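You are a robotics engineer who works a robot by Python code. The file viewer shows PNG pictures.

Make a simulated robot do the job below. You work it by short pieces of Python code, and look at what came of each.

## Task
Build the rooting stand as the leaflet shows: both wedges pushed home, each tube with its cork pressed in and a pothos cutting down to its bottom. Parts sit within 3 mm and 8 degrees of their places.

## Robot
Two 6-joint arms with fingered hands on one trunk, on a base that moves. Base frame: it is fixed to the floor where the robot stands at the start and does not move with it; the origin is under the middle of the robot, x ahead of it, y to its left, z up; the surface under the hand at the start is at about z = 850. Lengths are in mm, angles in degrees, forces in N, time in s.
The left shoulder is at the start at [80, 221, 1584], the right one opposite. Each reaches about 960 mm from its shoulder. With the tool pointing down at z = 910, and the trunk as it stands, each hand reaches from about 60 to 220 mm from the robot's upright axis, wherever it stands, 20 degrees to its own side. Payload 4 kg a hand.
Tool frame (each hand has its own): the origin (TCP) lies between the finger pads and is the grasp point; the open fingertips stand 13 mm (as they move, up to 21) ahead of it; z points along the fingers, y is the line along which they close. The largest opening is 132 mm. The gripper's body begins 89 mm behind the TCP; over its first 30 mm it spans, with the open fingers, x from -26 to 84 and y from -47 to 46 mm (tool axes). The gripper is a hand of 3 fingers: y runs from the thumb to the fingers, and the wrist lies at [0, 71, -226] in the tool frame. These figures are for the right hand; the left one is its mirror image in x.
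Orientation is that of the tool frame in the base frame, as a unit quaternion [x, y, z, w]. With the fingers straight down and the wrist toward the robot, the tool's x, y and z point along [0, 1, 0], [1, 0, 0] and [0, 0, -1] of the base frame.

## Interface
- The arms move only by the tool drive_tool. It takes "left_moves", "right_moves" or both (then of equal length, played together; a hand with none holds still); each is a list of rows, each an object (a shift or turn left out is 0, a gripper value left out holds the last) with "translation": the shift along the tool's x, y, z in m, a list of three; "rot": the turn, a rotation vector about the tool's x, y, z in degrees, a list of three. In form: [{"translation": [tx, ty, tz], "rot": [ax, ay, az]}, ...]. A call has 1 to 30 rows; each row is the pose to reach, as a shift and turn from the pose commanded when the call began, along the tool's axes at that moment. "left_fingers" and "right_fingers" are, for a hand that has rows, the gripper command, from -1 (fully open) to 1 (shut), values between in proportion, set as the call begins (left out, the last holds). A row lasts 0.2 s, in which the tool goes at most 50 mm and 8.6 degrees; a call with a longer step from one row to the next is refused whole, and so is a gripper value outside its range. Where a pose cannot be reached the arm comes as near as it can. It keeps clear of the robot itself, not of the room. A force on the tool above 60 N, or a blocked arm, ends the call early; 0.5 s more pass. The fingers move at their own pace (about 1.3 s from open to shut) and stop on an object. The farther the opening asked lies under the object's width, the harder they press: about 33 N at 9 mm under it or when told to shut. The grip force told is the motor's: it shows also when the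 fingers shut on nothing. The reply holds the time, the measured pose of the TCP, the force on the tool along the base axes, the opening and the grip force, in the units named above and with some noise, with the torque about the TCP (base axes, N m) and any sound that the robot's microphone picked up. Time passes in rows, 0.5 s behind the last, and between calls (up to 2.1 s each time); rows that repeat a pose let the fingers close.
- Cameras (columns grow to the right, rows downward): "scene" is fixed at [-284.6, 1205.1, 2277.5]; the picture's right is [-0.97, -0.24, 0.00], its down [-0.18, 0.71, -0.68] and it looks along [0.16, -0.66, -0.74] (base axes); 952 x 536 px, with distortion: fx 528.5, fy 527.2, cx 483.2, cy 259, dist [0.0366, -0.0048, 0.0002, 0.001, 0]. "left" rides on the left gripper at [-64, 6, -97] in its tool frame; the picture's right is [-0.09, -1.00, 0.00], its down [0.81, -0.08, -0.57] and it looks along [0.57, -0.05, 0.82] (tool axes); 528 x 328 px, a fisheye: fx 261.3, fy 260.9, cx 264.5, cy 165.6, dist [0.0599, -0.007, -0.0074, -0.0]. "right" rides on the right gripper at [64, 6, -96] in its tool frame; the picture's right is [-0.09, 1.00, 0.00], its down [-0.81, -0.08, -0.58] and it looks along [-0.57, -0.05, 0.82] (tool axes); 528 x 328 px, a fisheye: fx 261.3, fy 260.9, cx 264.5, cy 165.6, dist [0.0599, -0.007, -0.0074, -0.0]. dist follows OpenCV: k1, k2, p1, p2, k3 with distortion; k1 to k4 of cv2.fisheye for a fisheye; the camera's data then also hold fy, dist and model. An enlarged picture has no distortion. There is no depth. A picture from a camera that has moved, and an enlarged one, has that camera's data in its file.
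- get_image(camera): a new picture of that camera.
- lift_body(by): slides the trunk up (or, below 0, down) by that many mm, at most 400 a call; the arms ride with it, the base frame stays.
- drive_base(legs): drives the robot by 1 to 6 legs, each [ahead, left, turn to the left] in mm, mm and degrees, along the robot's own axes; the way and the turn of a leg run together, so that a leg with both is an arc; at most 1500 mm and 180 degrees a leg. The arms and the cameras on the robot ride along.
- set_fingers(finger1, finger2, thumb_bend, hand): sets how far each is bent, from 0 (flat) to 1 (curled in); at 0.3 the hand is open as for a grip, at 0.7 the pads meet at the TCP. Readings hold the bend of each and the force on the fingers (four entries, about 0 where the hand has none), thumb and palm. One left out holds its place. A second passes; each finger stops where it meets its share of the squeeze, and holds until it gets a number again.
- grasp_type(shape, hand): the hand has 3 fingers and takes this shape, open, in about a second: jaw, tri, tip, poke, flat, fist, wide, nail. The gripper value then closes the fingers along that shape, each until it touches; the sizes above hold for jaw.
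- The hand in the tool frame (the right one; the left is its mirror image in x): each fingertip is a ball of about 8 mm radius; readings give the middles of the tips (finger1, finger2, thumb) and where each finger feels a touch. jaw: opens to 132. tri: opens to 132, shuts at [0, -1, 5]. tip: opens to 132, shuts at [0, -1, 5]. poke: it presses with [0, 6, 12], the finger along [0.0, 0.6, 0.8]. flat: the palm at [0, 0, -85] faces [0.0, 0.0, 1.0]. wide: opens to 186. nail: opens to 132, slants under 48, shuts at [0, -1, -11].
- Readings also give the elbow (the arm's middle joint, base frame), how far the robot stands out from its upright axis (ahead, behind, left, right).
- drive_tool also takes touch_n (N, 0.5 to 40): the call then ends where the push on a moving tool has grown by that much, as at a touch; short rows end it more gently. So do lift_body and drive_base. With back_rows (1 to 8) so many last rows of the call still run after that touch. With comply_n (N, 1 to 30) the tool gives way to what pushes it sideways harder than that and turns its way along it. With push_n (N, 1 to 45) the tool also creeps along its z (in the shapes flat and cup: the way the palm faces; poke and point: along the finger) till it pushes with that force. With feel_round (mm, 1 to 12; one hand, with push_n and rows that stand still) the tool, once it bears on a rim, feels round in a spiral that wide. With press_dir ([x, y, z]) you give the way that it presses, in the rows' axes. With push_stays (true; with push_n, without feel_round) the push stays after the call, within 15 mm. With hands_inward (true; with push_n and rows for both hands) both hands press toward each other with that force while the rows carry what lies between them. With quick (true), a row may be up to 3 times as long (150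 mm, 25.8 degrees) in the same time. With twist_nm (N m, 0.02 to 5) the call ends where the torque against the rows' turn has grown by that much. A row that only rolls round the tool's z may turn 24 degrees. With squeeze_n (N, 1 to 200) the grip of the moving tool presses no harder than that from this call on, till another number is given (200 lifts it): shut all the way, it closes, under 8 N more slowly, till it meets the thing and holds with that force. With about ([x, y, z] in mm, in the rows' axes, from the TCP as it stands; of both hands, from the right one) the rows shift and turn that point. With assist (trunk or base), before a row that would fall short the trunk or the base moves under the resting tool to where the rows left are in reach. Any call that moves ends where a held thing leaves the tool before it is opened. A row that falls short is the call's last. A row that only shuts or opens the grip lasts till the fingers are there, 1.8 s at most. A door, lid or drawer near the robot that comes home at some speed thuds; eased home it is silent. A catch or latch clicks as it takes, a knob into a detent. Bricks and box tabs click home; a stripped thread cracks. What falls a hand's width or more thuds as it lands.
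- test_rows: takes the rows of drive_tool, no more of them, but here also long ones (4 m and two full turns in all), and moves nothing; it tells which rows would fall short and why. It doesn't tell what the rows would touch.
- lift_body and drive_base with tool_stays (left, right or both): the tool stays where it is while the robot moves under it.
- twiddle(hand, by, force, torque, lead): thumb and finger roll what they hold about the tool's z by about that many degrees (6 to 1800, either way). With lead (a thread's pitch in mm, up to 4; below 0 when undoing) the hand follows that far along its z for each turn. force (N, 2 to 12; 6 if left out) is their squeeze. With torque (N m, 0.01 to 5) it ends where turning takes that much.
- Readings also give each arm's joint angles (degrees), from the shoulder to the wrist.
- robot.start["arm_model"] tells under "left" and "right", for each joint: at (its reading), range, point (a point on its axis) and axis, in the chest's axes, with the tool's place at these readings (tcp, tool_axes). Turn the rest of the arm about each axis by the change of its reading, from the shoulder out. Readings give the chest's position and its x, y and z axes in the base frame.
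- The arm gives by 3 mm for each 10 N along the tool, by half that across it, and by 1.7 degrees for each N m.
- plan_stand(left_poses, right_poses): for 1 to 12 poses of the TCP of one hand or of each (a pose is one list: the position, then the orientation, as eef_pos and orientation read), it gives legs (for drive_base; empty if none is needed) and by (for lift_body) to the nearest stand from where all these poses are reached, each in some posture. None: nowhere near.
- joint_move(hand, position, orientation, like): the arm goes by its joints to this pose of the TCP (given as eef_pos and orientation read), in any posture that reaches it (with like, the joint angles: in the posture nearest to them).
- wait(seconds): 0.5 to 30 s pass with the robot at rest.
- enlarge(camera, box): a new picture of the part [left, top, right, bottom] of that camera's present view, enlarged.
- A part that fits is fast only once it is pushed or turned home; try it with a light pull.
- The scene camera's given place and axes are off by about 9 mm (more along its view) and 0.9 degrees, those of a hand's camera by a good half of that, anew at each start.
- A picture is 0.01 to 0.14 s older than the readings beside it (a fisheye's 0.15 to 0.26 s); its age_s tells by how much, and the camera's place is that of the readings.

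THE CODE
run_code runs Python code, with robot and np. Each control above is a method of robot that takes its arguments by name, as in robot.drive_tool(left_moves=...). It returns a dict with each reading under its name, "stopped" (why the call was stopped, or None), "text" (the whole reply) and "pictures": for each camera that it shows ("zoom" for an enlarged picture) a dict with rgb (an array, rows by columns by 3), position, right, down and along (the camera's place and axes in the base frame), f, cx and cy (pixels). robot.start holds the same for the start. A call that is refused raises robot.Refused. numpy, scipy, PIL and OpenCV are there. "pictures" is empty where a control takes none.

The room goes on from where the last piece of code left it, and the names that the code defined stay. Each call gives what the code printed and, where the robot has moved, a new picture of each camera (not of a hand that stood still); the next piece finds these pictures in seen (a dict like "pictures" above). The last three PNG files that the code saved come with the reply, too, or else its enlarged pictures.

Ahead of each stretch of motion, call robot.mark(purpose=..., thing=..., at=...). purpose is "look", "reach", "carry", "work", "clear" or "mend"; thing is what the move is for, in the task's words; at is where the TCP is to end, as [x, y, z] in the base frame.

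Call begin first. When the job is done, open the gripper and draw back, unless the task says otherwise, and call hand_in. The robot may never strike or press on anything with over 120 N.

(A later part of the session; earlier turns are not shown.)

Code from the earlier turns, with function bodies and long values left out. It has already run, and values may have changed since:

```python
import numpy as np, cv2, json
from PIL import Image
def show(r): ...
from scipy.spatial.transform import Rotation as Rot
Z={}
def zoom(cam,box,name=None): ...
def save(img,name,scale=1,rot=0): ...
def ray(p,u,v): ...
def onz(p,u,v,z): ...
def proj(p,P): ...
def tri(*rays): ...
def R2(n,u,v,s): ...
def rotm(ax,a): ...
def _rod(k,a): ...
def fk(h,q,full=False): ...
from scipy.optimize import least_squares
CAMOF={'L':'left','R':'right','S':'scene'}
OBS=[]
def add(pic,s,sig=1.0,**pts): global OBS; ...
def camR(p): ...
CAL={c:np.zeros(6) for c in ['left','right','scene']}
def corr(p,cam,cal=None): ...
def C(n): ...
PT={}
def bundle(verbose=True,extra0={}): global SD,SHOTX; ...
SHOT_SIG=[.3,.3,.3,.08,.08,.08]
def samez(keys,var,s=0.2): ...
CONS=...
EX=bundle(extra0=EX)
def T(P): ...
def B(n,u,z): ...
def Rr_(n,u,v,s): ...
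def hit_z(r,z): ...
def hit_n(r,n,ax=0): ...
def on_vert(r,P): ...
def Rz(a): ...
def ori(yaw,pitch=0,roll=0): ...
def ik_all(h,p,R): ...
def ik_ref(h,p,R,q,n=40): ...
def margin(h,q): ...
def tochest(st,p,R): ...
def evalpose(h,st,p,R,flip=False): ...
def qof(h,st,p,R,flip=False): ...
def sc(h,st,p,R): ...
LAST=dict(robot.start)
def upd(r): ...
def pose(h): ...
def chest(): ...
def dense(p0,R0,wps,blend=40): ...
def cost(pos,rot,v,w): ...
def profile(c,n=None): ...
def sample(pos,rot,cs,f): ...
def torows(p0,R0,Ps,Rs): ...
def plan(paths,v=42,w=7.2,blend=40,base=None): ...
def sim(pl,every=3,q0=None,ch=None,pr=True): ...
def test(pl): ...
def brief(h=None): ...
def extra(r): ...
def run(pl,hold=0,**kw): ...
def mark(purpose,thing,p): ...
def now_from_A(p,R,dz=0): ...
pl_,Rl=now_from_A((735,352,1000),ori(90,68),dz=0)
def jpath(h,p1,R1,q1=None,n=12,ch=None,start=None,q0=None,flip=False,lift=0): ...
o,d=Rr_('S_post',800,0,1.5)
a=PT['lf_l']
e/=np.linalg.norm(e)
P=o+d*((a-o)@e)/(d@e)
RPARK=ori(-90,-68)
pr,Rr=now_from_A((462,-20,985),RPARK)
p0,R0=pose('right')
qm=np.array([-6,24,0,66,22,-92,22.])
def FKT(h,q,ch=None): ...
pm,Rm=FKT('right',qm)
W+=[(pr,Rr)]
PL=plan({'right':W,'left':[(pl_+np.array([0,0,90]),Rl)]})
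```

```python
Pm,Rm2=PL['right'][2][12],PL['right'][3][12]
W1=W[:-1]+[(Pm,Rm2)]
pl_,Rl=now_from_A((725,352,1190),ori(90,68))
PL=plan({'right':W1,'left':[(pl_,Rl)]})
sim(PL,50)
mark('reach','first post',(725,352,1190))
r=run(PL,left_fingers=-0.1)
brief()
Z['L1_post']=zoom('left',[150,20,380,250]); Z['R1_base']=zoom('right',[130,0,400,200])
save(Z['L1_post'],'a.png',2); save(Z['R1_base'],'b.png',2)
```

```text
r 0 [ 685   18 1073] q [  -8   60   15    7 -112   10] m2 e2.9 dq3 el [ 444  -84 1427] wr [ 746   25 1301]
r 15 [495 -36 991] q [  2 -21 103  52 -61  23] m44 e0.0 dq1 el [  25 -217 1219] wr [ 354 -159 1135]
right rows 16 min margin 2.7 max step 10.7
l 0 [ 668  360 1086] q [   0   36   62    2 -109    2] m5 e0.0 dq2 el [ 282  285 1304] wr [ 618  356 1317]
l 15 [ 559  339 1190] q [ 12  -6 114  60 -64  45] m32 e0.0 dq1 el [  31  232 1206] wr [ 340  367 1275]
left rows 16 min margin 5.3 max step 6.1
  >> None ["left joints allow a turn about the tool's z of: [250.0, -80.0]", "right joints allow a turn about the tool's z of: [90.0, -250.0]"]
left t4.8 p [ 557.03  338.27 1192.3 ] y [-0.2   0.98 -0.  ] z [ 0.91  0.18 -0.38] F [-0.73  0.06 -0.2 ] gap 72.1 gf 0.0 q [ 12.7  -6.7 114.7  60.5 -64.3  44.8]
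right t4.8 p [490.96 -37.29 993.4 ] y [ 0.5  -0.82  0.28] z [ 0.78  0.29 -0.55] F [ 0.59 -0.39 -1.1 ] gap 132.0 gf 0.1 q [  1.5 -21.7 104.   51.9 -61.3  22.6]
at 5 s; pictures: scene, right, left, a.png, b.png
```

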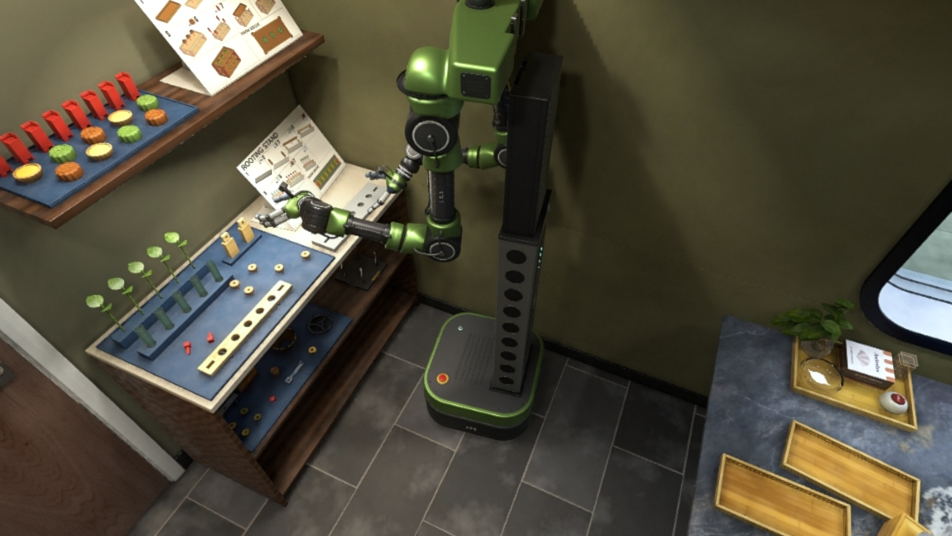

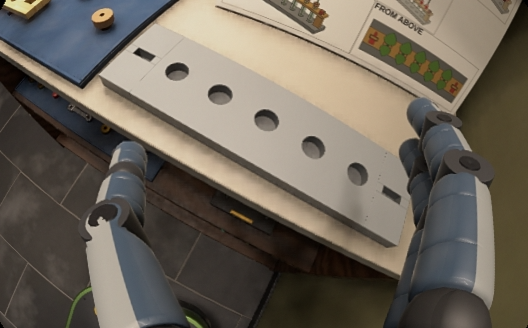

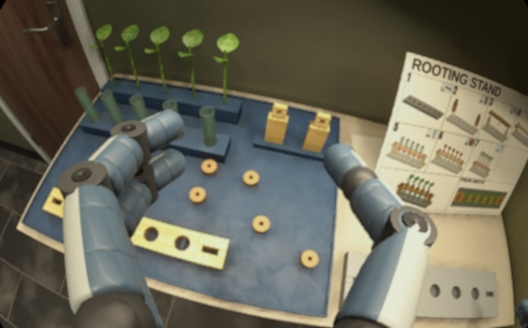

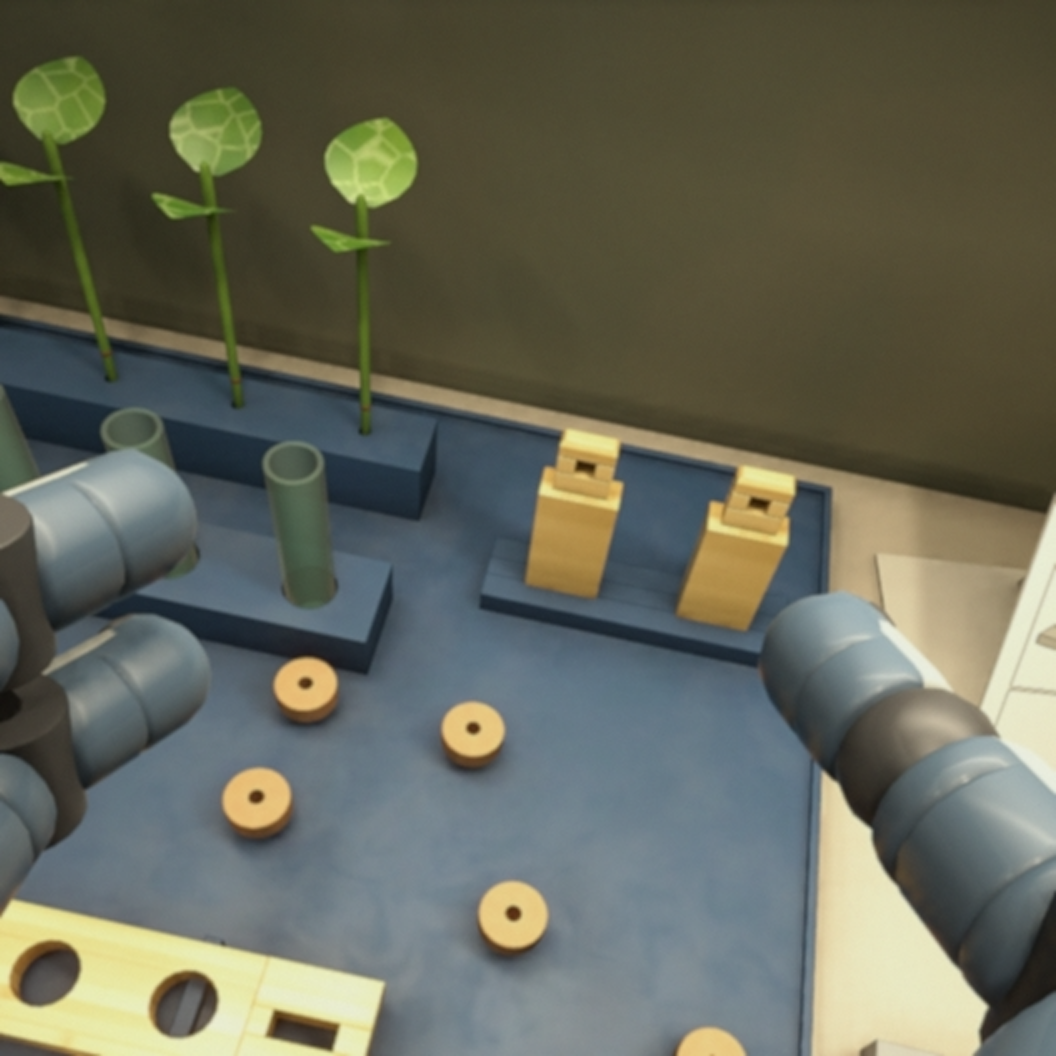

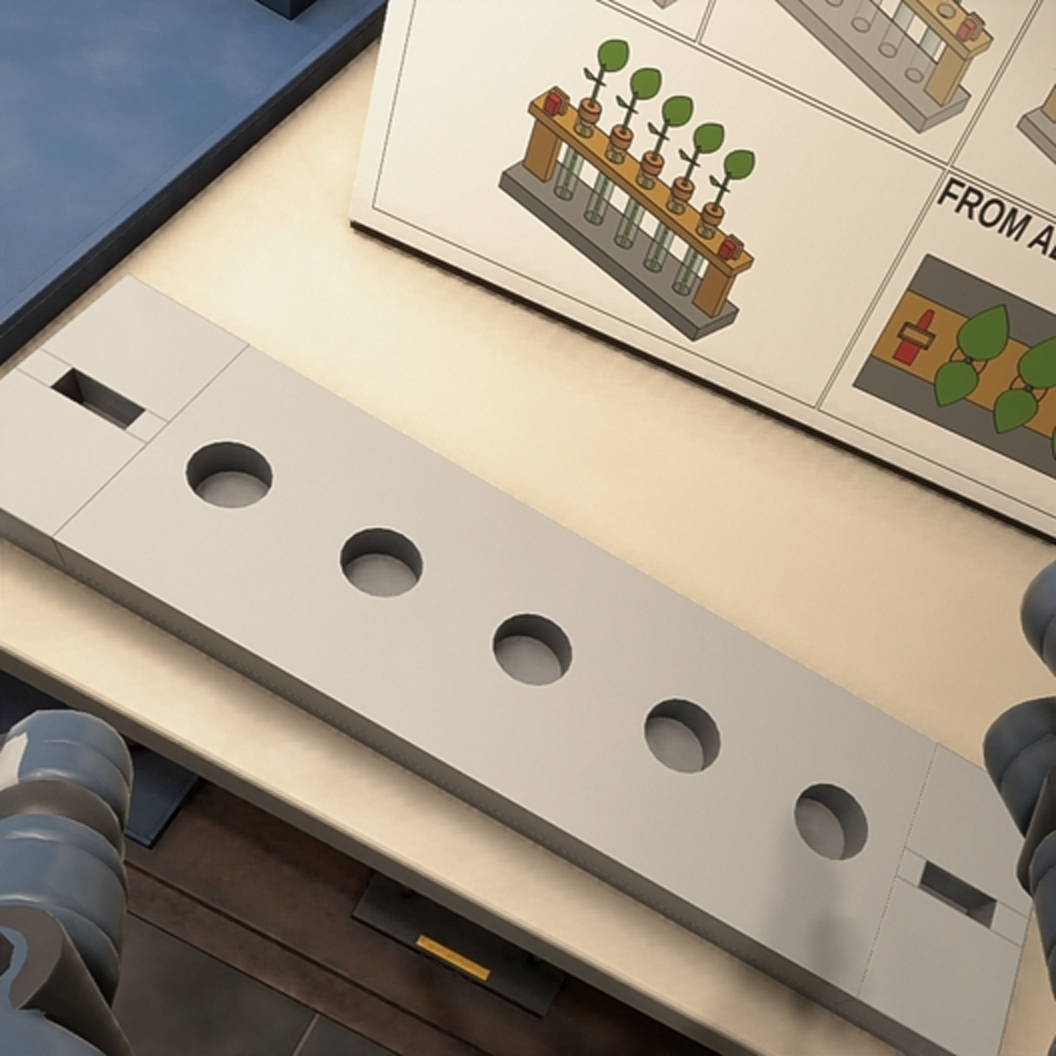

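```python
add('L1_post',2,corkA=(473,728),corkB=(513,913),corkC=(305,683),corkD=(256,797),tube1=(294,462),tube2=(133,430),cut1_b=(365,432),cut2_b=(238,405),cut3_b=(111,379),rail_fr=(385,982),rh1=(184,1003),rh2=(46,973),
 p1_b_nl=(527,585),p1_b_nr=(597,597),p2_b_nl=(677,616),p2_b_nr=(747,631),p1_sh_nl=(540,486),p1_sh_nr=(618,500),p2_sh_nl=(706,519),p2_sh_nr=(787,535),ph_nl_top=(481,594),ch_nr_top=(422,475),ch_fr_top=(437,422),th_nr_top=(367,643))
add('R1_base',2,bh1=(229,474),bh2=(381,562),bh3=(532,649),bh4=(682,735),bh5=(831,821),m1_fl=(75,368),m1_nl=(51,386),m1_fr=(147,409),m1_nr=(124,430),m2_fl=(928,860),m2_nl=(919,888),m2_fr=(996,901),m2_nr=(989,929),b_fl=(130,274),bl_f=(249,345),bl_n=(53,537))
a=zoom('left',[400,50,528,170]);save(a,'a.png',2)
b=zoom('scene',[235,100,350,210]);save(b,'b.png',1.6)
Z['L1_base']=zoom('left',[290,220,510,328]);save(Z['L1_base'],'c.png',2)
```

```text
at 5 s; pictures: a.png, b.png, c.png
```

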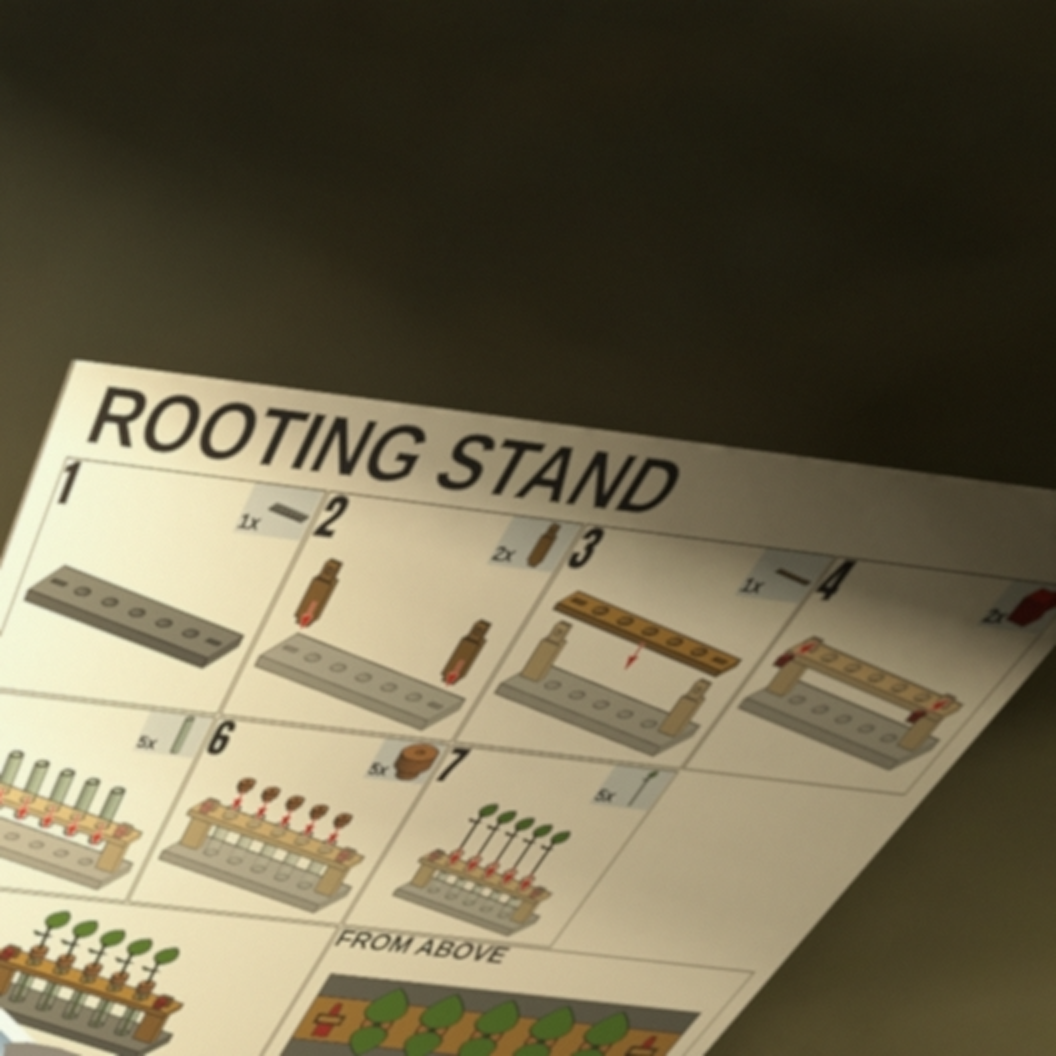

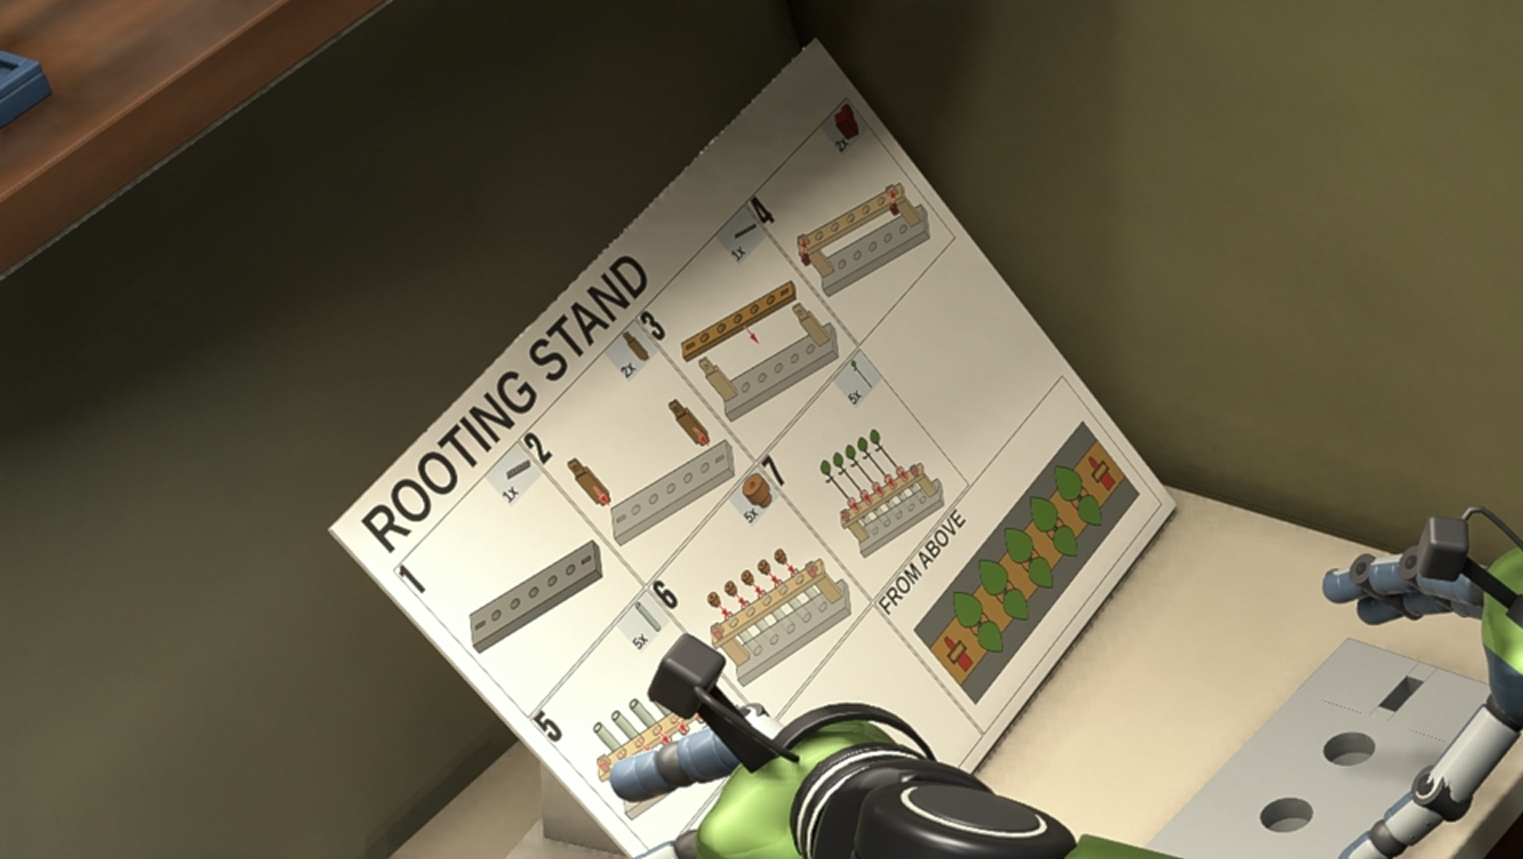

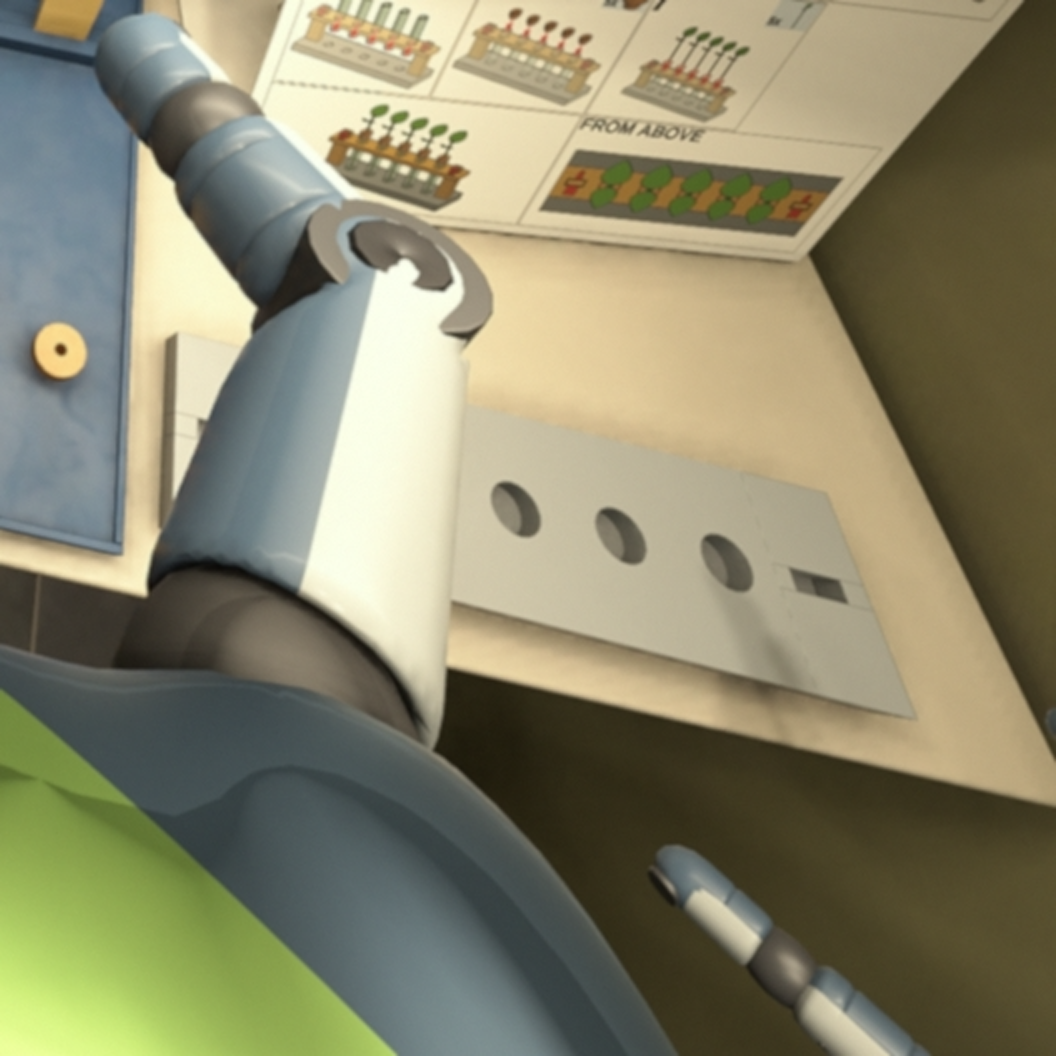

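```python
add('L1_base',2,corkE=(61,349),bh3=(516,509),bh4=(621,535),bh5=(727,562),b_fl=(176,333),b_fr=(827,493),b_nr=(917,718),m2_fl=(789,567),m2_fr=(839,580),m2_nl=(797,592),m2_nr=(850,605),mat_nr=(123,553))
EX=bundle(extra0=EX)
D=B(110,130,0);l=Rz(5.7)@D/0.998
mark('reach','first post',(725,352,1190))
r=upd(robot.drive_base(legs=[[float(l[0]),float(l[1]),-11.4]]));extra(r);brief();print(LAST['robot x, y, heading'],chest())
```

```text
rms 0.6 cons max 0.75
left [ 1.36 -0.88 -6.32 -0.31  0.58 -0.13] +- [0.96 0.81 0.91 0.09 0.1  0.11]
right [-3.72  4.41  0.32 -0.    0.53  0.09] +- [1.46 1.2  1.02 0.18 0.18 0.15]
scene [-3.81  7.35 10.65 -0.22  0.16 -0.84] +- [4.16 4.5  6.28 0.12 0.11 0.11]
  bad S_wedge w1_t [-2.83 -1.49]
  bad L1_post p1_sh_nl [-0.48  3.02]
  bad L1_post p1_sh_nr [0.04 4.22]
  bad L1_post p2_sh_nl [0.07 3.53]
  bad L1_post p2_sh_nr [-0.04  3.62]
{'zb': 867.56, 'zt': 847.7, 'zc': 875.72, 'zr': 874.41, 'ztube': 969.54, 'zch': 894.63, 'zm': 855.05, 'zrim': 858.44, 'zsh': 938.32, 'zph': 867.68, 'zw': 869.78, 'zwt': 859.48, 'zth': 883.92}
left t7.2 p [ 722.18  351.48 1192.3 ] y [ 0.  1. -0.] z [ 0.93 -0.   -0.38] F [ 0.47 -0.82 -0.5 ] gap 72.1 gf 0.0 q [ 12.7  -6.8 114.8  60.5 -64.3  44.8]
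right t7.2 p [585.49  -2.73 993.3 ] y [ 0.33 -0.9   0.28] z [ 0.83  0.13 -0.55] F [-0.39 -0.59 -0.2 ] gap 132.0 gf 0.1 q [  1.5 -21.8 104.1  51.9 -61.3  22.6]
[135.0, 109.3, -11.4] (array([ 111.84,  129.87, 1582.4 ]), array([[ 1., -0.,  0.],
       [ 0.,  1., -0.],
       [-0.,  0.,  1.]]))
at 7 s; pictures: scene, right, left
```

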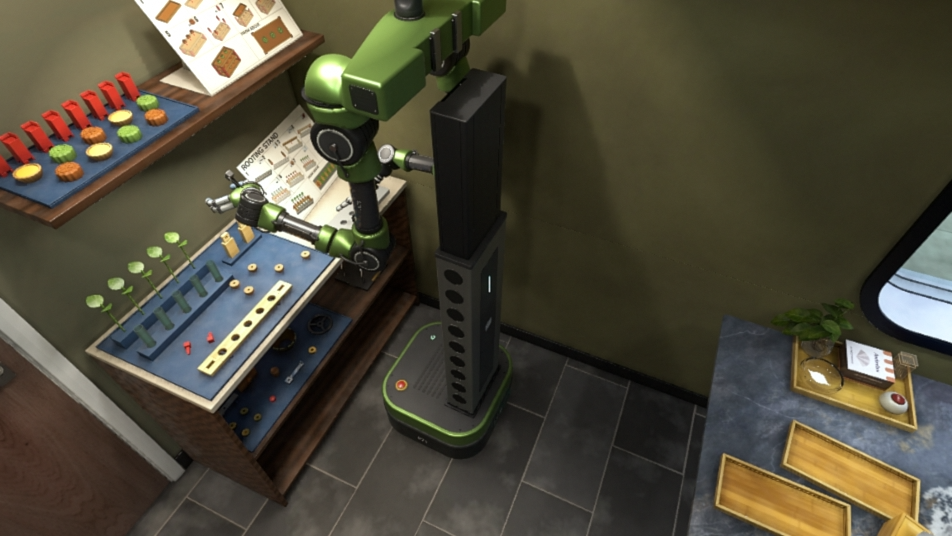

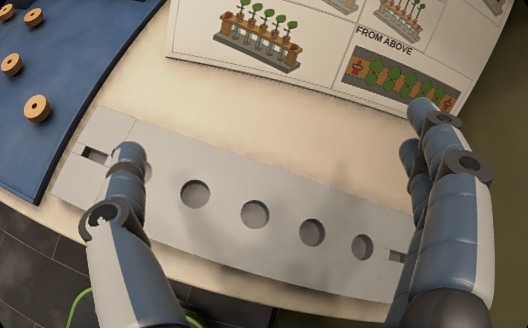

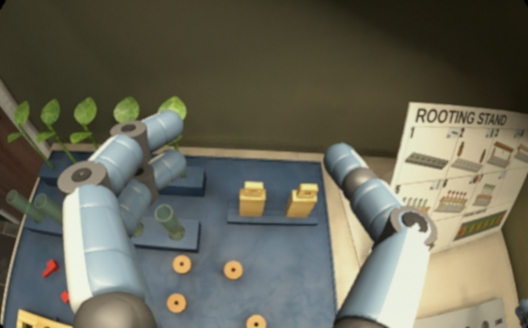

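```python
def overlay(n,fn,s=2,pts=None,lines=None,label=True,crop=None):
    p=C(n);im=cv2.resize(Z[n]['rgb'],None,fx=s,fy=s,interpolation=cv2.INTER_CUBIC).copy()
    pts=PT if pts is None else pts
    for k,P in pts.items():
        if (np.array(P)-p['position'])@p['along']<10: continue
        u,v=(proj(p,P)[0]+0.5)*s-0.5
        if 0<=u<im.shape[1] and 0<=v<im.shape[0]:
            cv2.circle(im,(int(round(u*16)),int(round(v*16))),32,(255,0,255),-1,cv2.LINE_AA,4)
            if label: cv2.putText(im,k,(int(u)+6,int(v)-6),0,0.4,(255,255,255),1,cv2.LINE_AA)
    for L in (lines or []):
        uv=(proj(p,L)+0.5)*s-0.5
        cv2.polylines(im,[np.round(uv*16).astype(np.int32)],False,(255,0,255),1,cv2.LINE_AA,4)
    if crop is not None: im=im[crop[1]:crop[3],crop[0]:crop[2]]
    Image.fromarray(im).save(fn)
Z['L2_post']=zoom('left',[150,150,330,328]);Z['R2_base']=zoom('right',[0,60,300,300])
overlay('L2_post','a.png',label=False);overlay('R2_base','b.png',label=False)
```

```text
at 7 s; pictures: a.png, b.png
```

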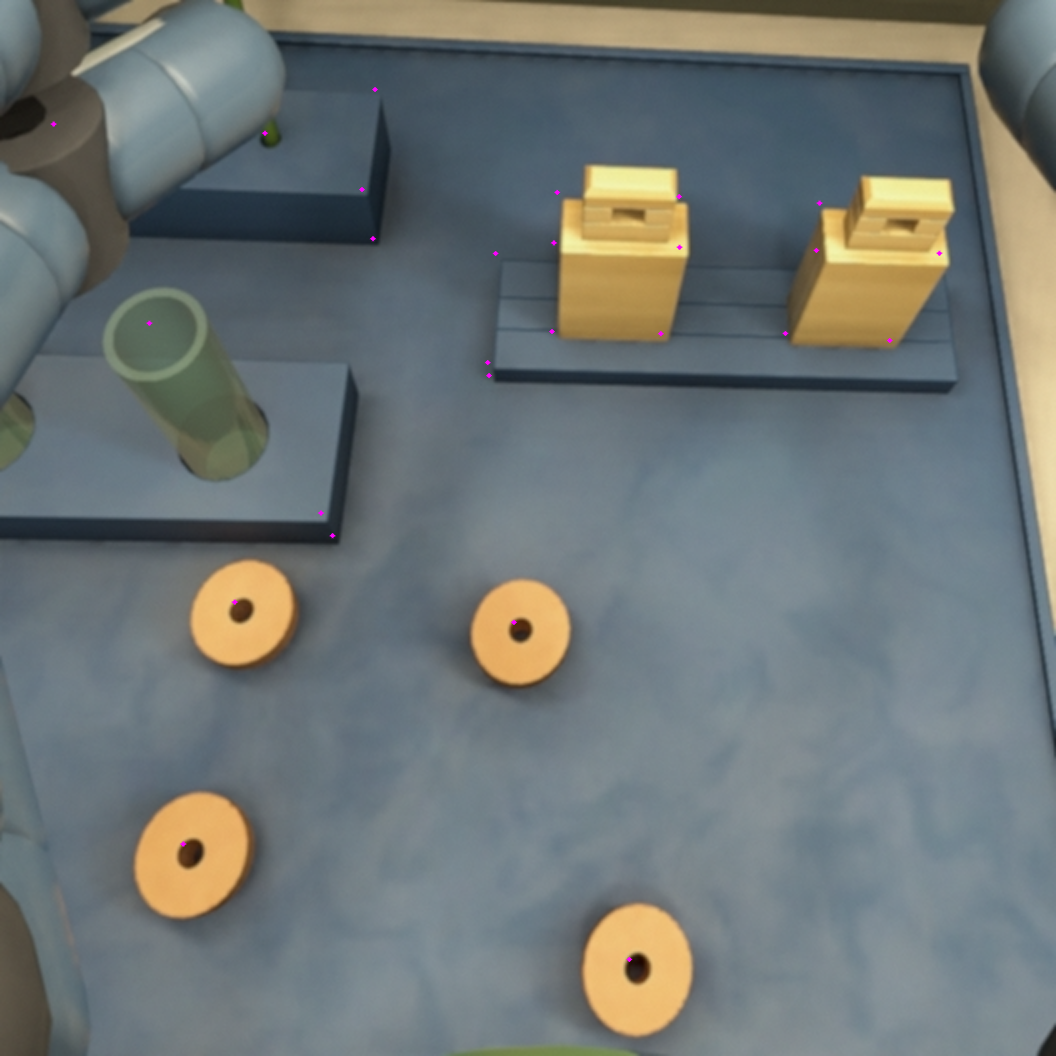

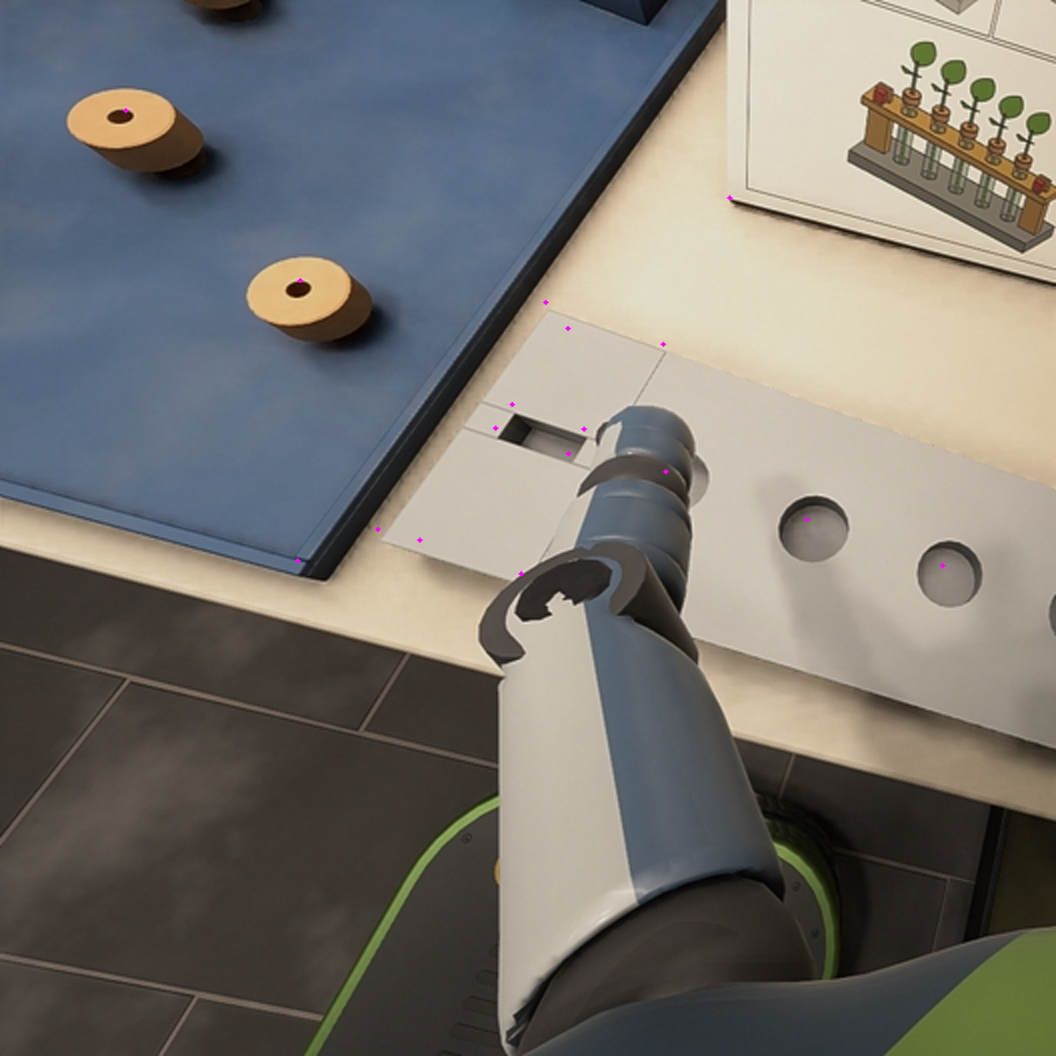

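```python
add('L2_post',2,corkA=(521,630),corkB=(638,968),corkC=(241,610),corkD=(190,853),tube1=(156,333),cut1_b=(270,140),ch_fr_top=(380,92),ch_nr_top=(368,194),ch_nr_bot=(380,243),th_nr_top=(329,522),th_nr_bot=(339,543),
  ph_nl_top=(494,368),ph_nl_bot=(495,380),ph_fl_top=(502,260),p1_b_nl=(559,338),p1_b_nr=(669,341),p2_b_nl=(791,344),p2_b_nr=(896,347),p1_sh_nl=(559,252),p1_sh_nr=(688,256),p1_sh_fl=(563,200),p1_sh_fr=(688,204),p2_sh_nl=(823,261),p2_sh_nr=(948,264),p2_sh_fl=(824,210))
add('R2_base',2,corkE=(298,289),corkB=(120,116),b_fl=(549,310),b_nl=(381,540),bl_f=(666,352),m1_fl=(515,412),m1_nl=(498,438),m1_fr=(588,437),m1_nr=(574,463),bh2=(814,528),bh3=(950,573),mat_nr=(298,575))
OBS=[o for o in OBS if not (o[1].startswith('p1_sh') or o[1].startswith('p2_sh') or o[1]=='w1_t')]
EPOCH={n:0 for n in Z if not n[:2] in('L2','R2')}
def bundle(verbose=True,extra0={},nep=1,ep_sig=(3,3,.15)):
    names=sorted({o[1] for o in OBS})
    for k in names:
        if k not in PT:
            rs=[ray(C(o[0]),o[2],o[3]) for o in OBS if o[1]==k]
            shots={tuple(np.round(r[0])) for r in rs}
            PT[k]=tri(*rs)[0] if len(shots)>1 else rs[0][0]+rs[0][1]*(880-rs[0][0][2])/rs[0][1][2]
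    ex=dict(extra0); exn=list(ex)
    shots=sorted({(o[0][0],tuple(Z[o[0]]['position'])) for o in OBS if o[0][0]!='S'})
    si={s:i for i,s in enumerate(shots)}
    cams=['left','right','scene']
    pi=np.array([names.index(o[1]) for o in OBS]);ci=np.array([cams.index(CAMOF[o[0][0]]) for o in OBS])
    sh=np.array([si.get((o[0][0],tuple(Z[o[0]]['position'])),len(shots)) for o in OBS])
    ep=np.array([EPOCH.get(o[0],nep) if o[0][0]!='S' else nep for o in OBS])
    Rs=np.array([camR(Z[o[0]]) for o in OBS]);Ps=np.array([Z[o[0]]['position'] for o in OBS])
    f=np.array([Z[o[0]]['f'] for o in OBS]);cc=np.array([[Z[o[0]]['cx'],Z[o[0]]['cy']] for o in OBS]);uv=np.array([o[2:4] for o in OBS]);sg=np.array([o[4] for o in OBS])
    ns=len(shots);n=len(names)
    P0=np.array([PT[k] for k in names])
    x0=np.concatenate([np.concatenate([CAL[c] for c in cams]),np.zeros(6*ns),P0.ravel(),np.zeros(3*nep),[ex[k] for k in exn]])
    pri=np.array([3.5,3.5,3.5,.35,.35,.35]*2+[6,6,12,.6,.6,.6]);i1=18+6*ns;i2=i1+3*n;i3=i2+3*nep
    def res(x,split=False):
        cal=x[:18].reshape(3,6);sx=np.vstack([x[18:i1].reshape(-1,6),np.zeros(6)]);P=x[i1:i2].reshape(-1,3);E=np.vstack([x[i2:i3].reshape(-1,3),np.zeros(3)]);e=dict(zip(exn,x[i3:]))
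        d=cal[ci]+sx[sh];Q=P[pi].copy();Ee=E[ep];a=np.radians(Ee[:,2])
        Q[:,0]+=Ee[:,0]-a*(P[pi][:,1]-100);Q[:,1]+=Ee[:,1]+a*(P[pi][:,0]-100)
        c=np.einsum('nji,nj->ni',Rs,Q-Ps)-d[:,:3]
        c=Rot.from_rotvec(np.radians(d[:,3:])).inv().apply(c)
        r=(cc+f[:,None]*c[:,:2]/c[:,2:]-uv)/sg[:,None]
        Pd=dict(zip(names,P))
        cs=np.concatenate([np.atleast_1d(g(Pd,e)) for g in CONS]) if CONS else np.zeros(0)
        if split: return r,cs,Pd,e,cal,sx,E
        return np.concatenate([r.ravel(),x[:18]/pri,(sx[:-1]/np.array(SHOT_SIG)).ravel(),(P-P0).ravel()/300,(E[:-1]/np.array(ep_sig)).ravel(),cs])
    sol=least_squares(res,x0,loss='soft_l1',f_scale=2.0,x_scale='jac')
    r,cs,Pd,e,cal,sx,E=res(sol.x,True)
    for i,c in enumerate(cams): CAL[c]=cal[i].copy()
    PT.update({k:v.copy() for k,v in Pd.items()})
    sd=np.sqrt(np.diag(np.linalg.pinv(sol.jac.T@sol.jac)))
    global SD,SHOTX
    SD=dict(zip(names,sd[i1:i2].reshape(-1,3)));SHOTX={}
    for o in OBS:
        if o[0][0]!='S': SHOTX[o[0]]=sx[si[(o[0][0],tuple(Z[o[0]]['position']))]]
    if verbose:
        print('rms',np.sqrt((r**2).mean()).round(2),'cons max',np.abs(cs).max().round(2) if len(cs) else None,'epoch',E[:-1].ravel(),sd[i2:i3],'shot max',np.abs(sx).max(0))
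        for i,c in enumerate(cams): print(c,cal[i],'+-',sd[6*i:6*i+6])
        for o,ri in zip(OBS,r):
            if np.abs(ri).max()>2.5: print('  bad',o[0],o[1],ri*o[4])
        print({k:round(float(v),2) for k,v in e.items()})
    return e
EX=bundle(extra0=EX)
PL=plan({'right':[((462,-20,985),RPARK)]});sim(PL,20);test(PL)
mark('clear','right hand out of the way',(462,-20,985))
r=run(PL);brief()
Z['R3_base']=zoom('right',[60,0,500,200]);overlay('R3_base','a.png',label=False)
```

```text
rms 0.45 cons max 0.75 epoch [ 2.95  2.37 -0.02] [0.73 1.06 0.09] shot max [0.09 0.09 0.17 0.06 0.03 0.06]
left [ 2.08 -0.8  -7.06 -0.35  0.54 -0.16] +- [0.88 0.78 0.87 0.09 0.09 0.1 ]
right [-5.49  4.12 -0.15 -0.09  0.8   0.16] +- [1.25 1.03 1.01 0.15 0.14 0.13]
scene [-0.43  6.58 13.54 -0.2   0.16 -0.85] +- [3.98 4.3  6.26 0.11 0.11 0.11]
  bad S_post ph_nl_top [-0.47 -2.67]
{'zb': 867.99, 'zt': 848.19, 'zc': 876.42, 'zr': 875.05, 'ztube': 970.17, 'zch': 895.31, 'zm': 855.69, 'zrim': 858.99, 'zsh': 1123.7, 'zph': 868.69, 'zw': 870.54, 'zwt': 860.77, 'zth': 884.66}
r 0 [574  -4 993] q [  2 -23 104  55 -59  21] m42 e0.0 dq2 el [  75  -88 1223] wr [ 406  -97 1131]
r 5 [462 -20 985] q [  0 -40 100  99 -40 -12] m25 e0.0 dq4 el [ -26  -92 1271] wr [ 253  -91 1069]
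right rows 6 min margin 25.8 max step 12.5
every row is in reach
right fingertips at the last pose, as now bent (base frame): [[444.0, -186.0, 995.0], [435.0, -184.0, 972.0], [468.0, -39.0, 984.0]]
  >> None ["right joints allow a turn about the tool's z of: [40.0, -300.0]"]
left t9.0 p [ 724.07  353.7  1191.6 ] y [ 0.  1. -0.] z [ 0.93 -0.   -0.38] F [1.18 0.75 0.1 ] gap 72.1 gf 0.1 q [ 12.7  -6.7 114.8  60.5 -64.3  44.8]
right t9.0 p [462.98 -19.98 985.6 ] y [ 0. -1.  0.] z [ 0.93 -0.   -0.38] F [ 0.12 -0.08  0.2 ] gap 132.0 gf 0.1 q [  0.  -40.7 100.6  99.4 -40.5 -12.4]
at 9 s; pictures: scene, right, a.png
```

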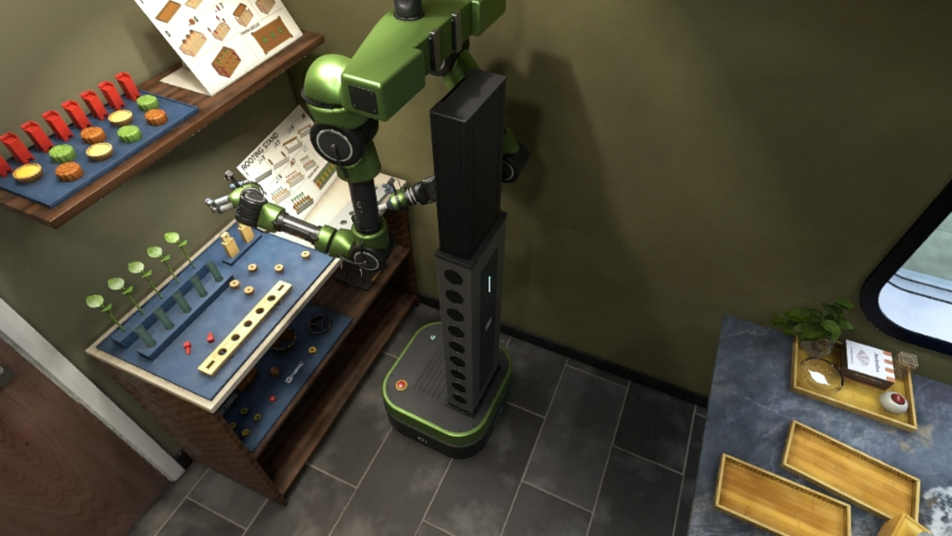

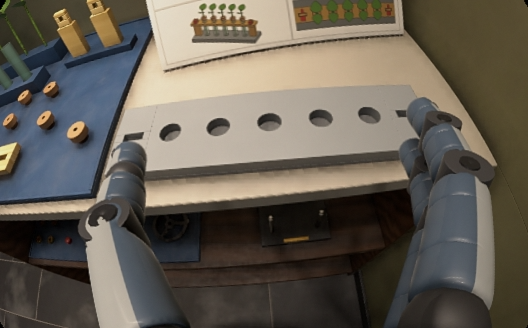

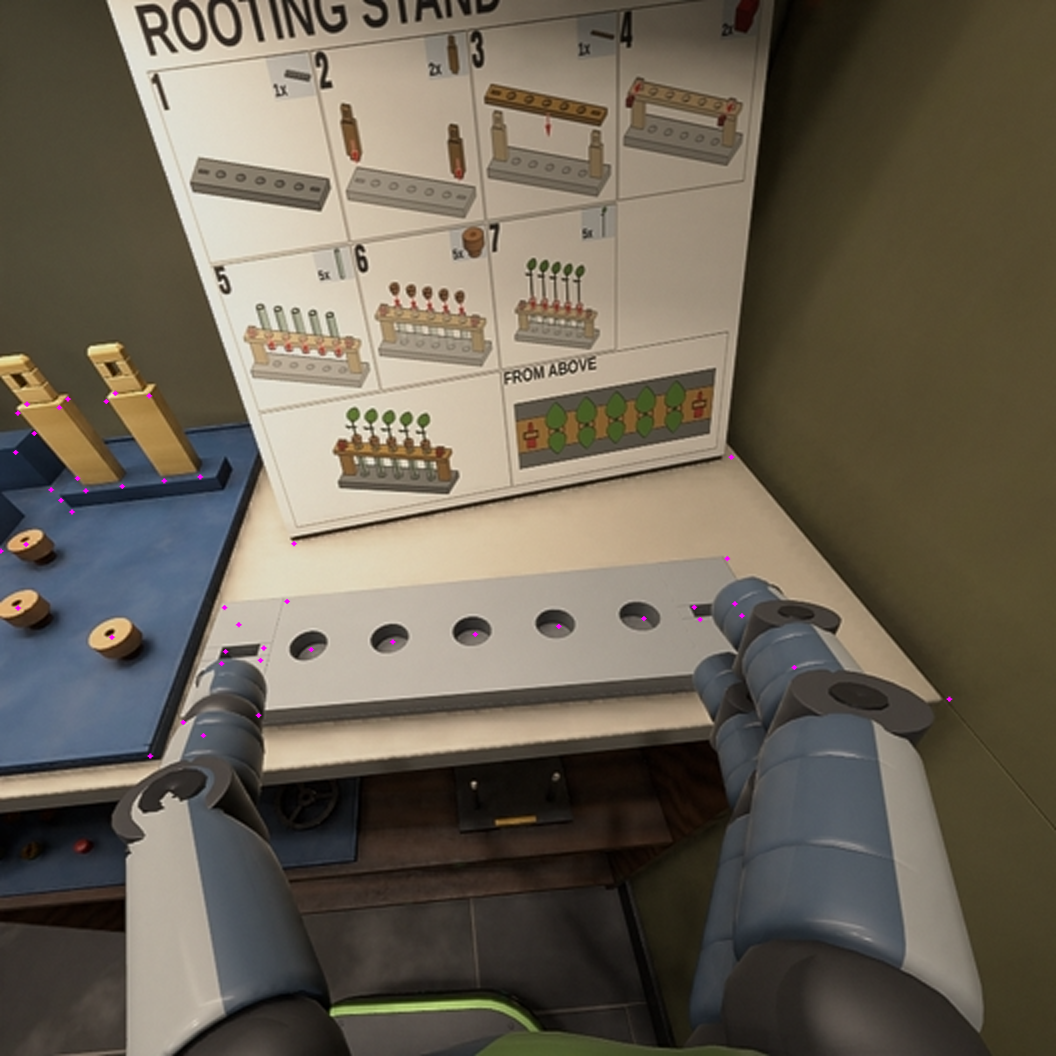

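```python
print(Z['L2_post']['position'],robot.get_image(camera='left')['pictures']['left']['position'],LAST['robot x, y, heading'],chest()[0])
EPOCH={'L2_post':0,'R2_base':0}
add('R3_base',2,corkE=(114,633),corkB=(20,604),corkA=(28,541),bh1=(308,645),bh2=(390,638),bh3=(472,630),bh4=(555,623),bh5=(639,615),b_fl=(221,603),b_fr=(724,555),bl_f=(283,597),tbl_nr=(943,698),p1_b_nl=(83,485),p1_b_nr=(123,481),p2_b_nl=(162,476),p2_b_nr=(199,472))
Z['L3_post']=zoom('left',[150,150,330,328])
EX.pop('zsh');CONS=[g for i,g in enumerate(CONS) if i!=9]
EX=bundle(extra0=EX,ep_sig=(5,5,.3))
overlay('L3_post','a.png',label=False)
Z['R3_m']=zoom('right',[100,90,280,170]);overlay('R3_m','b.png',label=False)
```

```text
[ 713.3  221.  1287.9] [ 716.1  221.5 1285.7] [135.0, 109.3, -11.4] [ 111.82  129.97 1582.8 ]
rms 0.47 cons max 0.84 epoch [-3.43 -2.69  0.06] [0.66 1.2  0.1 ] shot max [0.16 0.07 0.15 0.07 0.06 0.06]
left [ 2.15 -0.81 -7.39 -0.34  0.52 -0.19] +- [0.87 0.75 0.86 0.09 0.09 0.1 ]
right [-4.91  3.87 -0.38 -0.22  0.76  0.06] +- [1.16 0.92 0.99 0.14 0.12 0.12]
scene [-2.38  9.18 10.58 -0.16  0.14 -0.82] +- [3.67 4.33 5.58 0.11 0.1  0.1 ]
  bad S_post ph_nl_top [-0.36 -2.95]
{'zb': 867.83, 'zt': 847.9, 'zc': 876.01, 'zr': 874.74, 'ztube': 970.12, 'zch': 895.25, 'zm': 855.58, 'zrim': 858.78, 'zph': 868.89, 'zw': 870.28, 'zwt': 860.5, 'zth': 884.5}
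at 9 s; pictures: a.png, b.png
```

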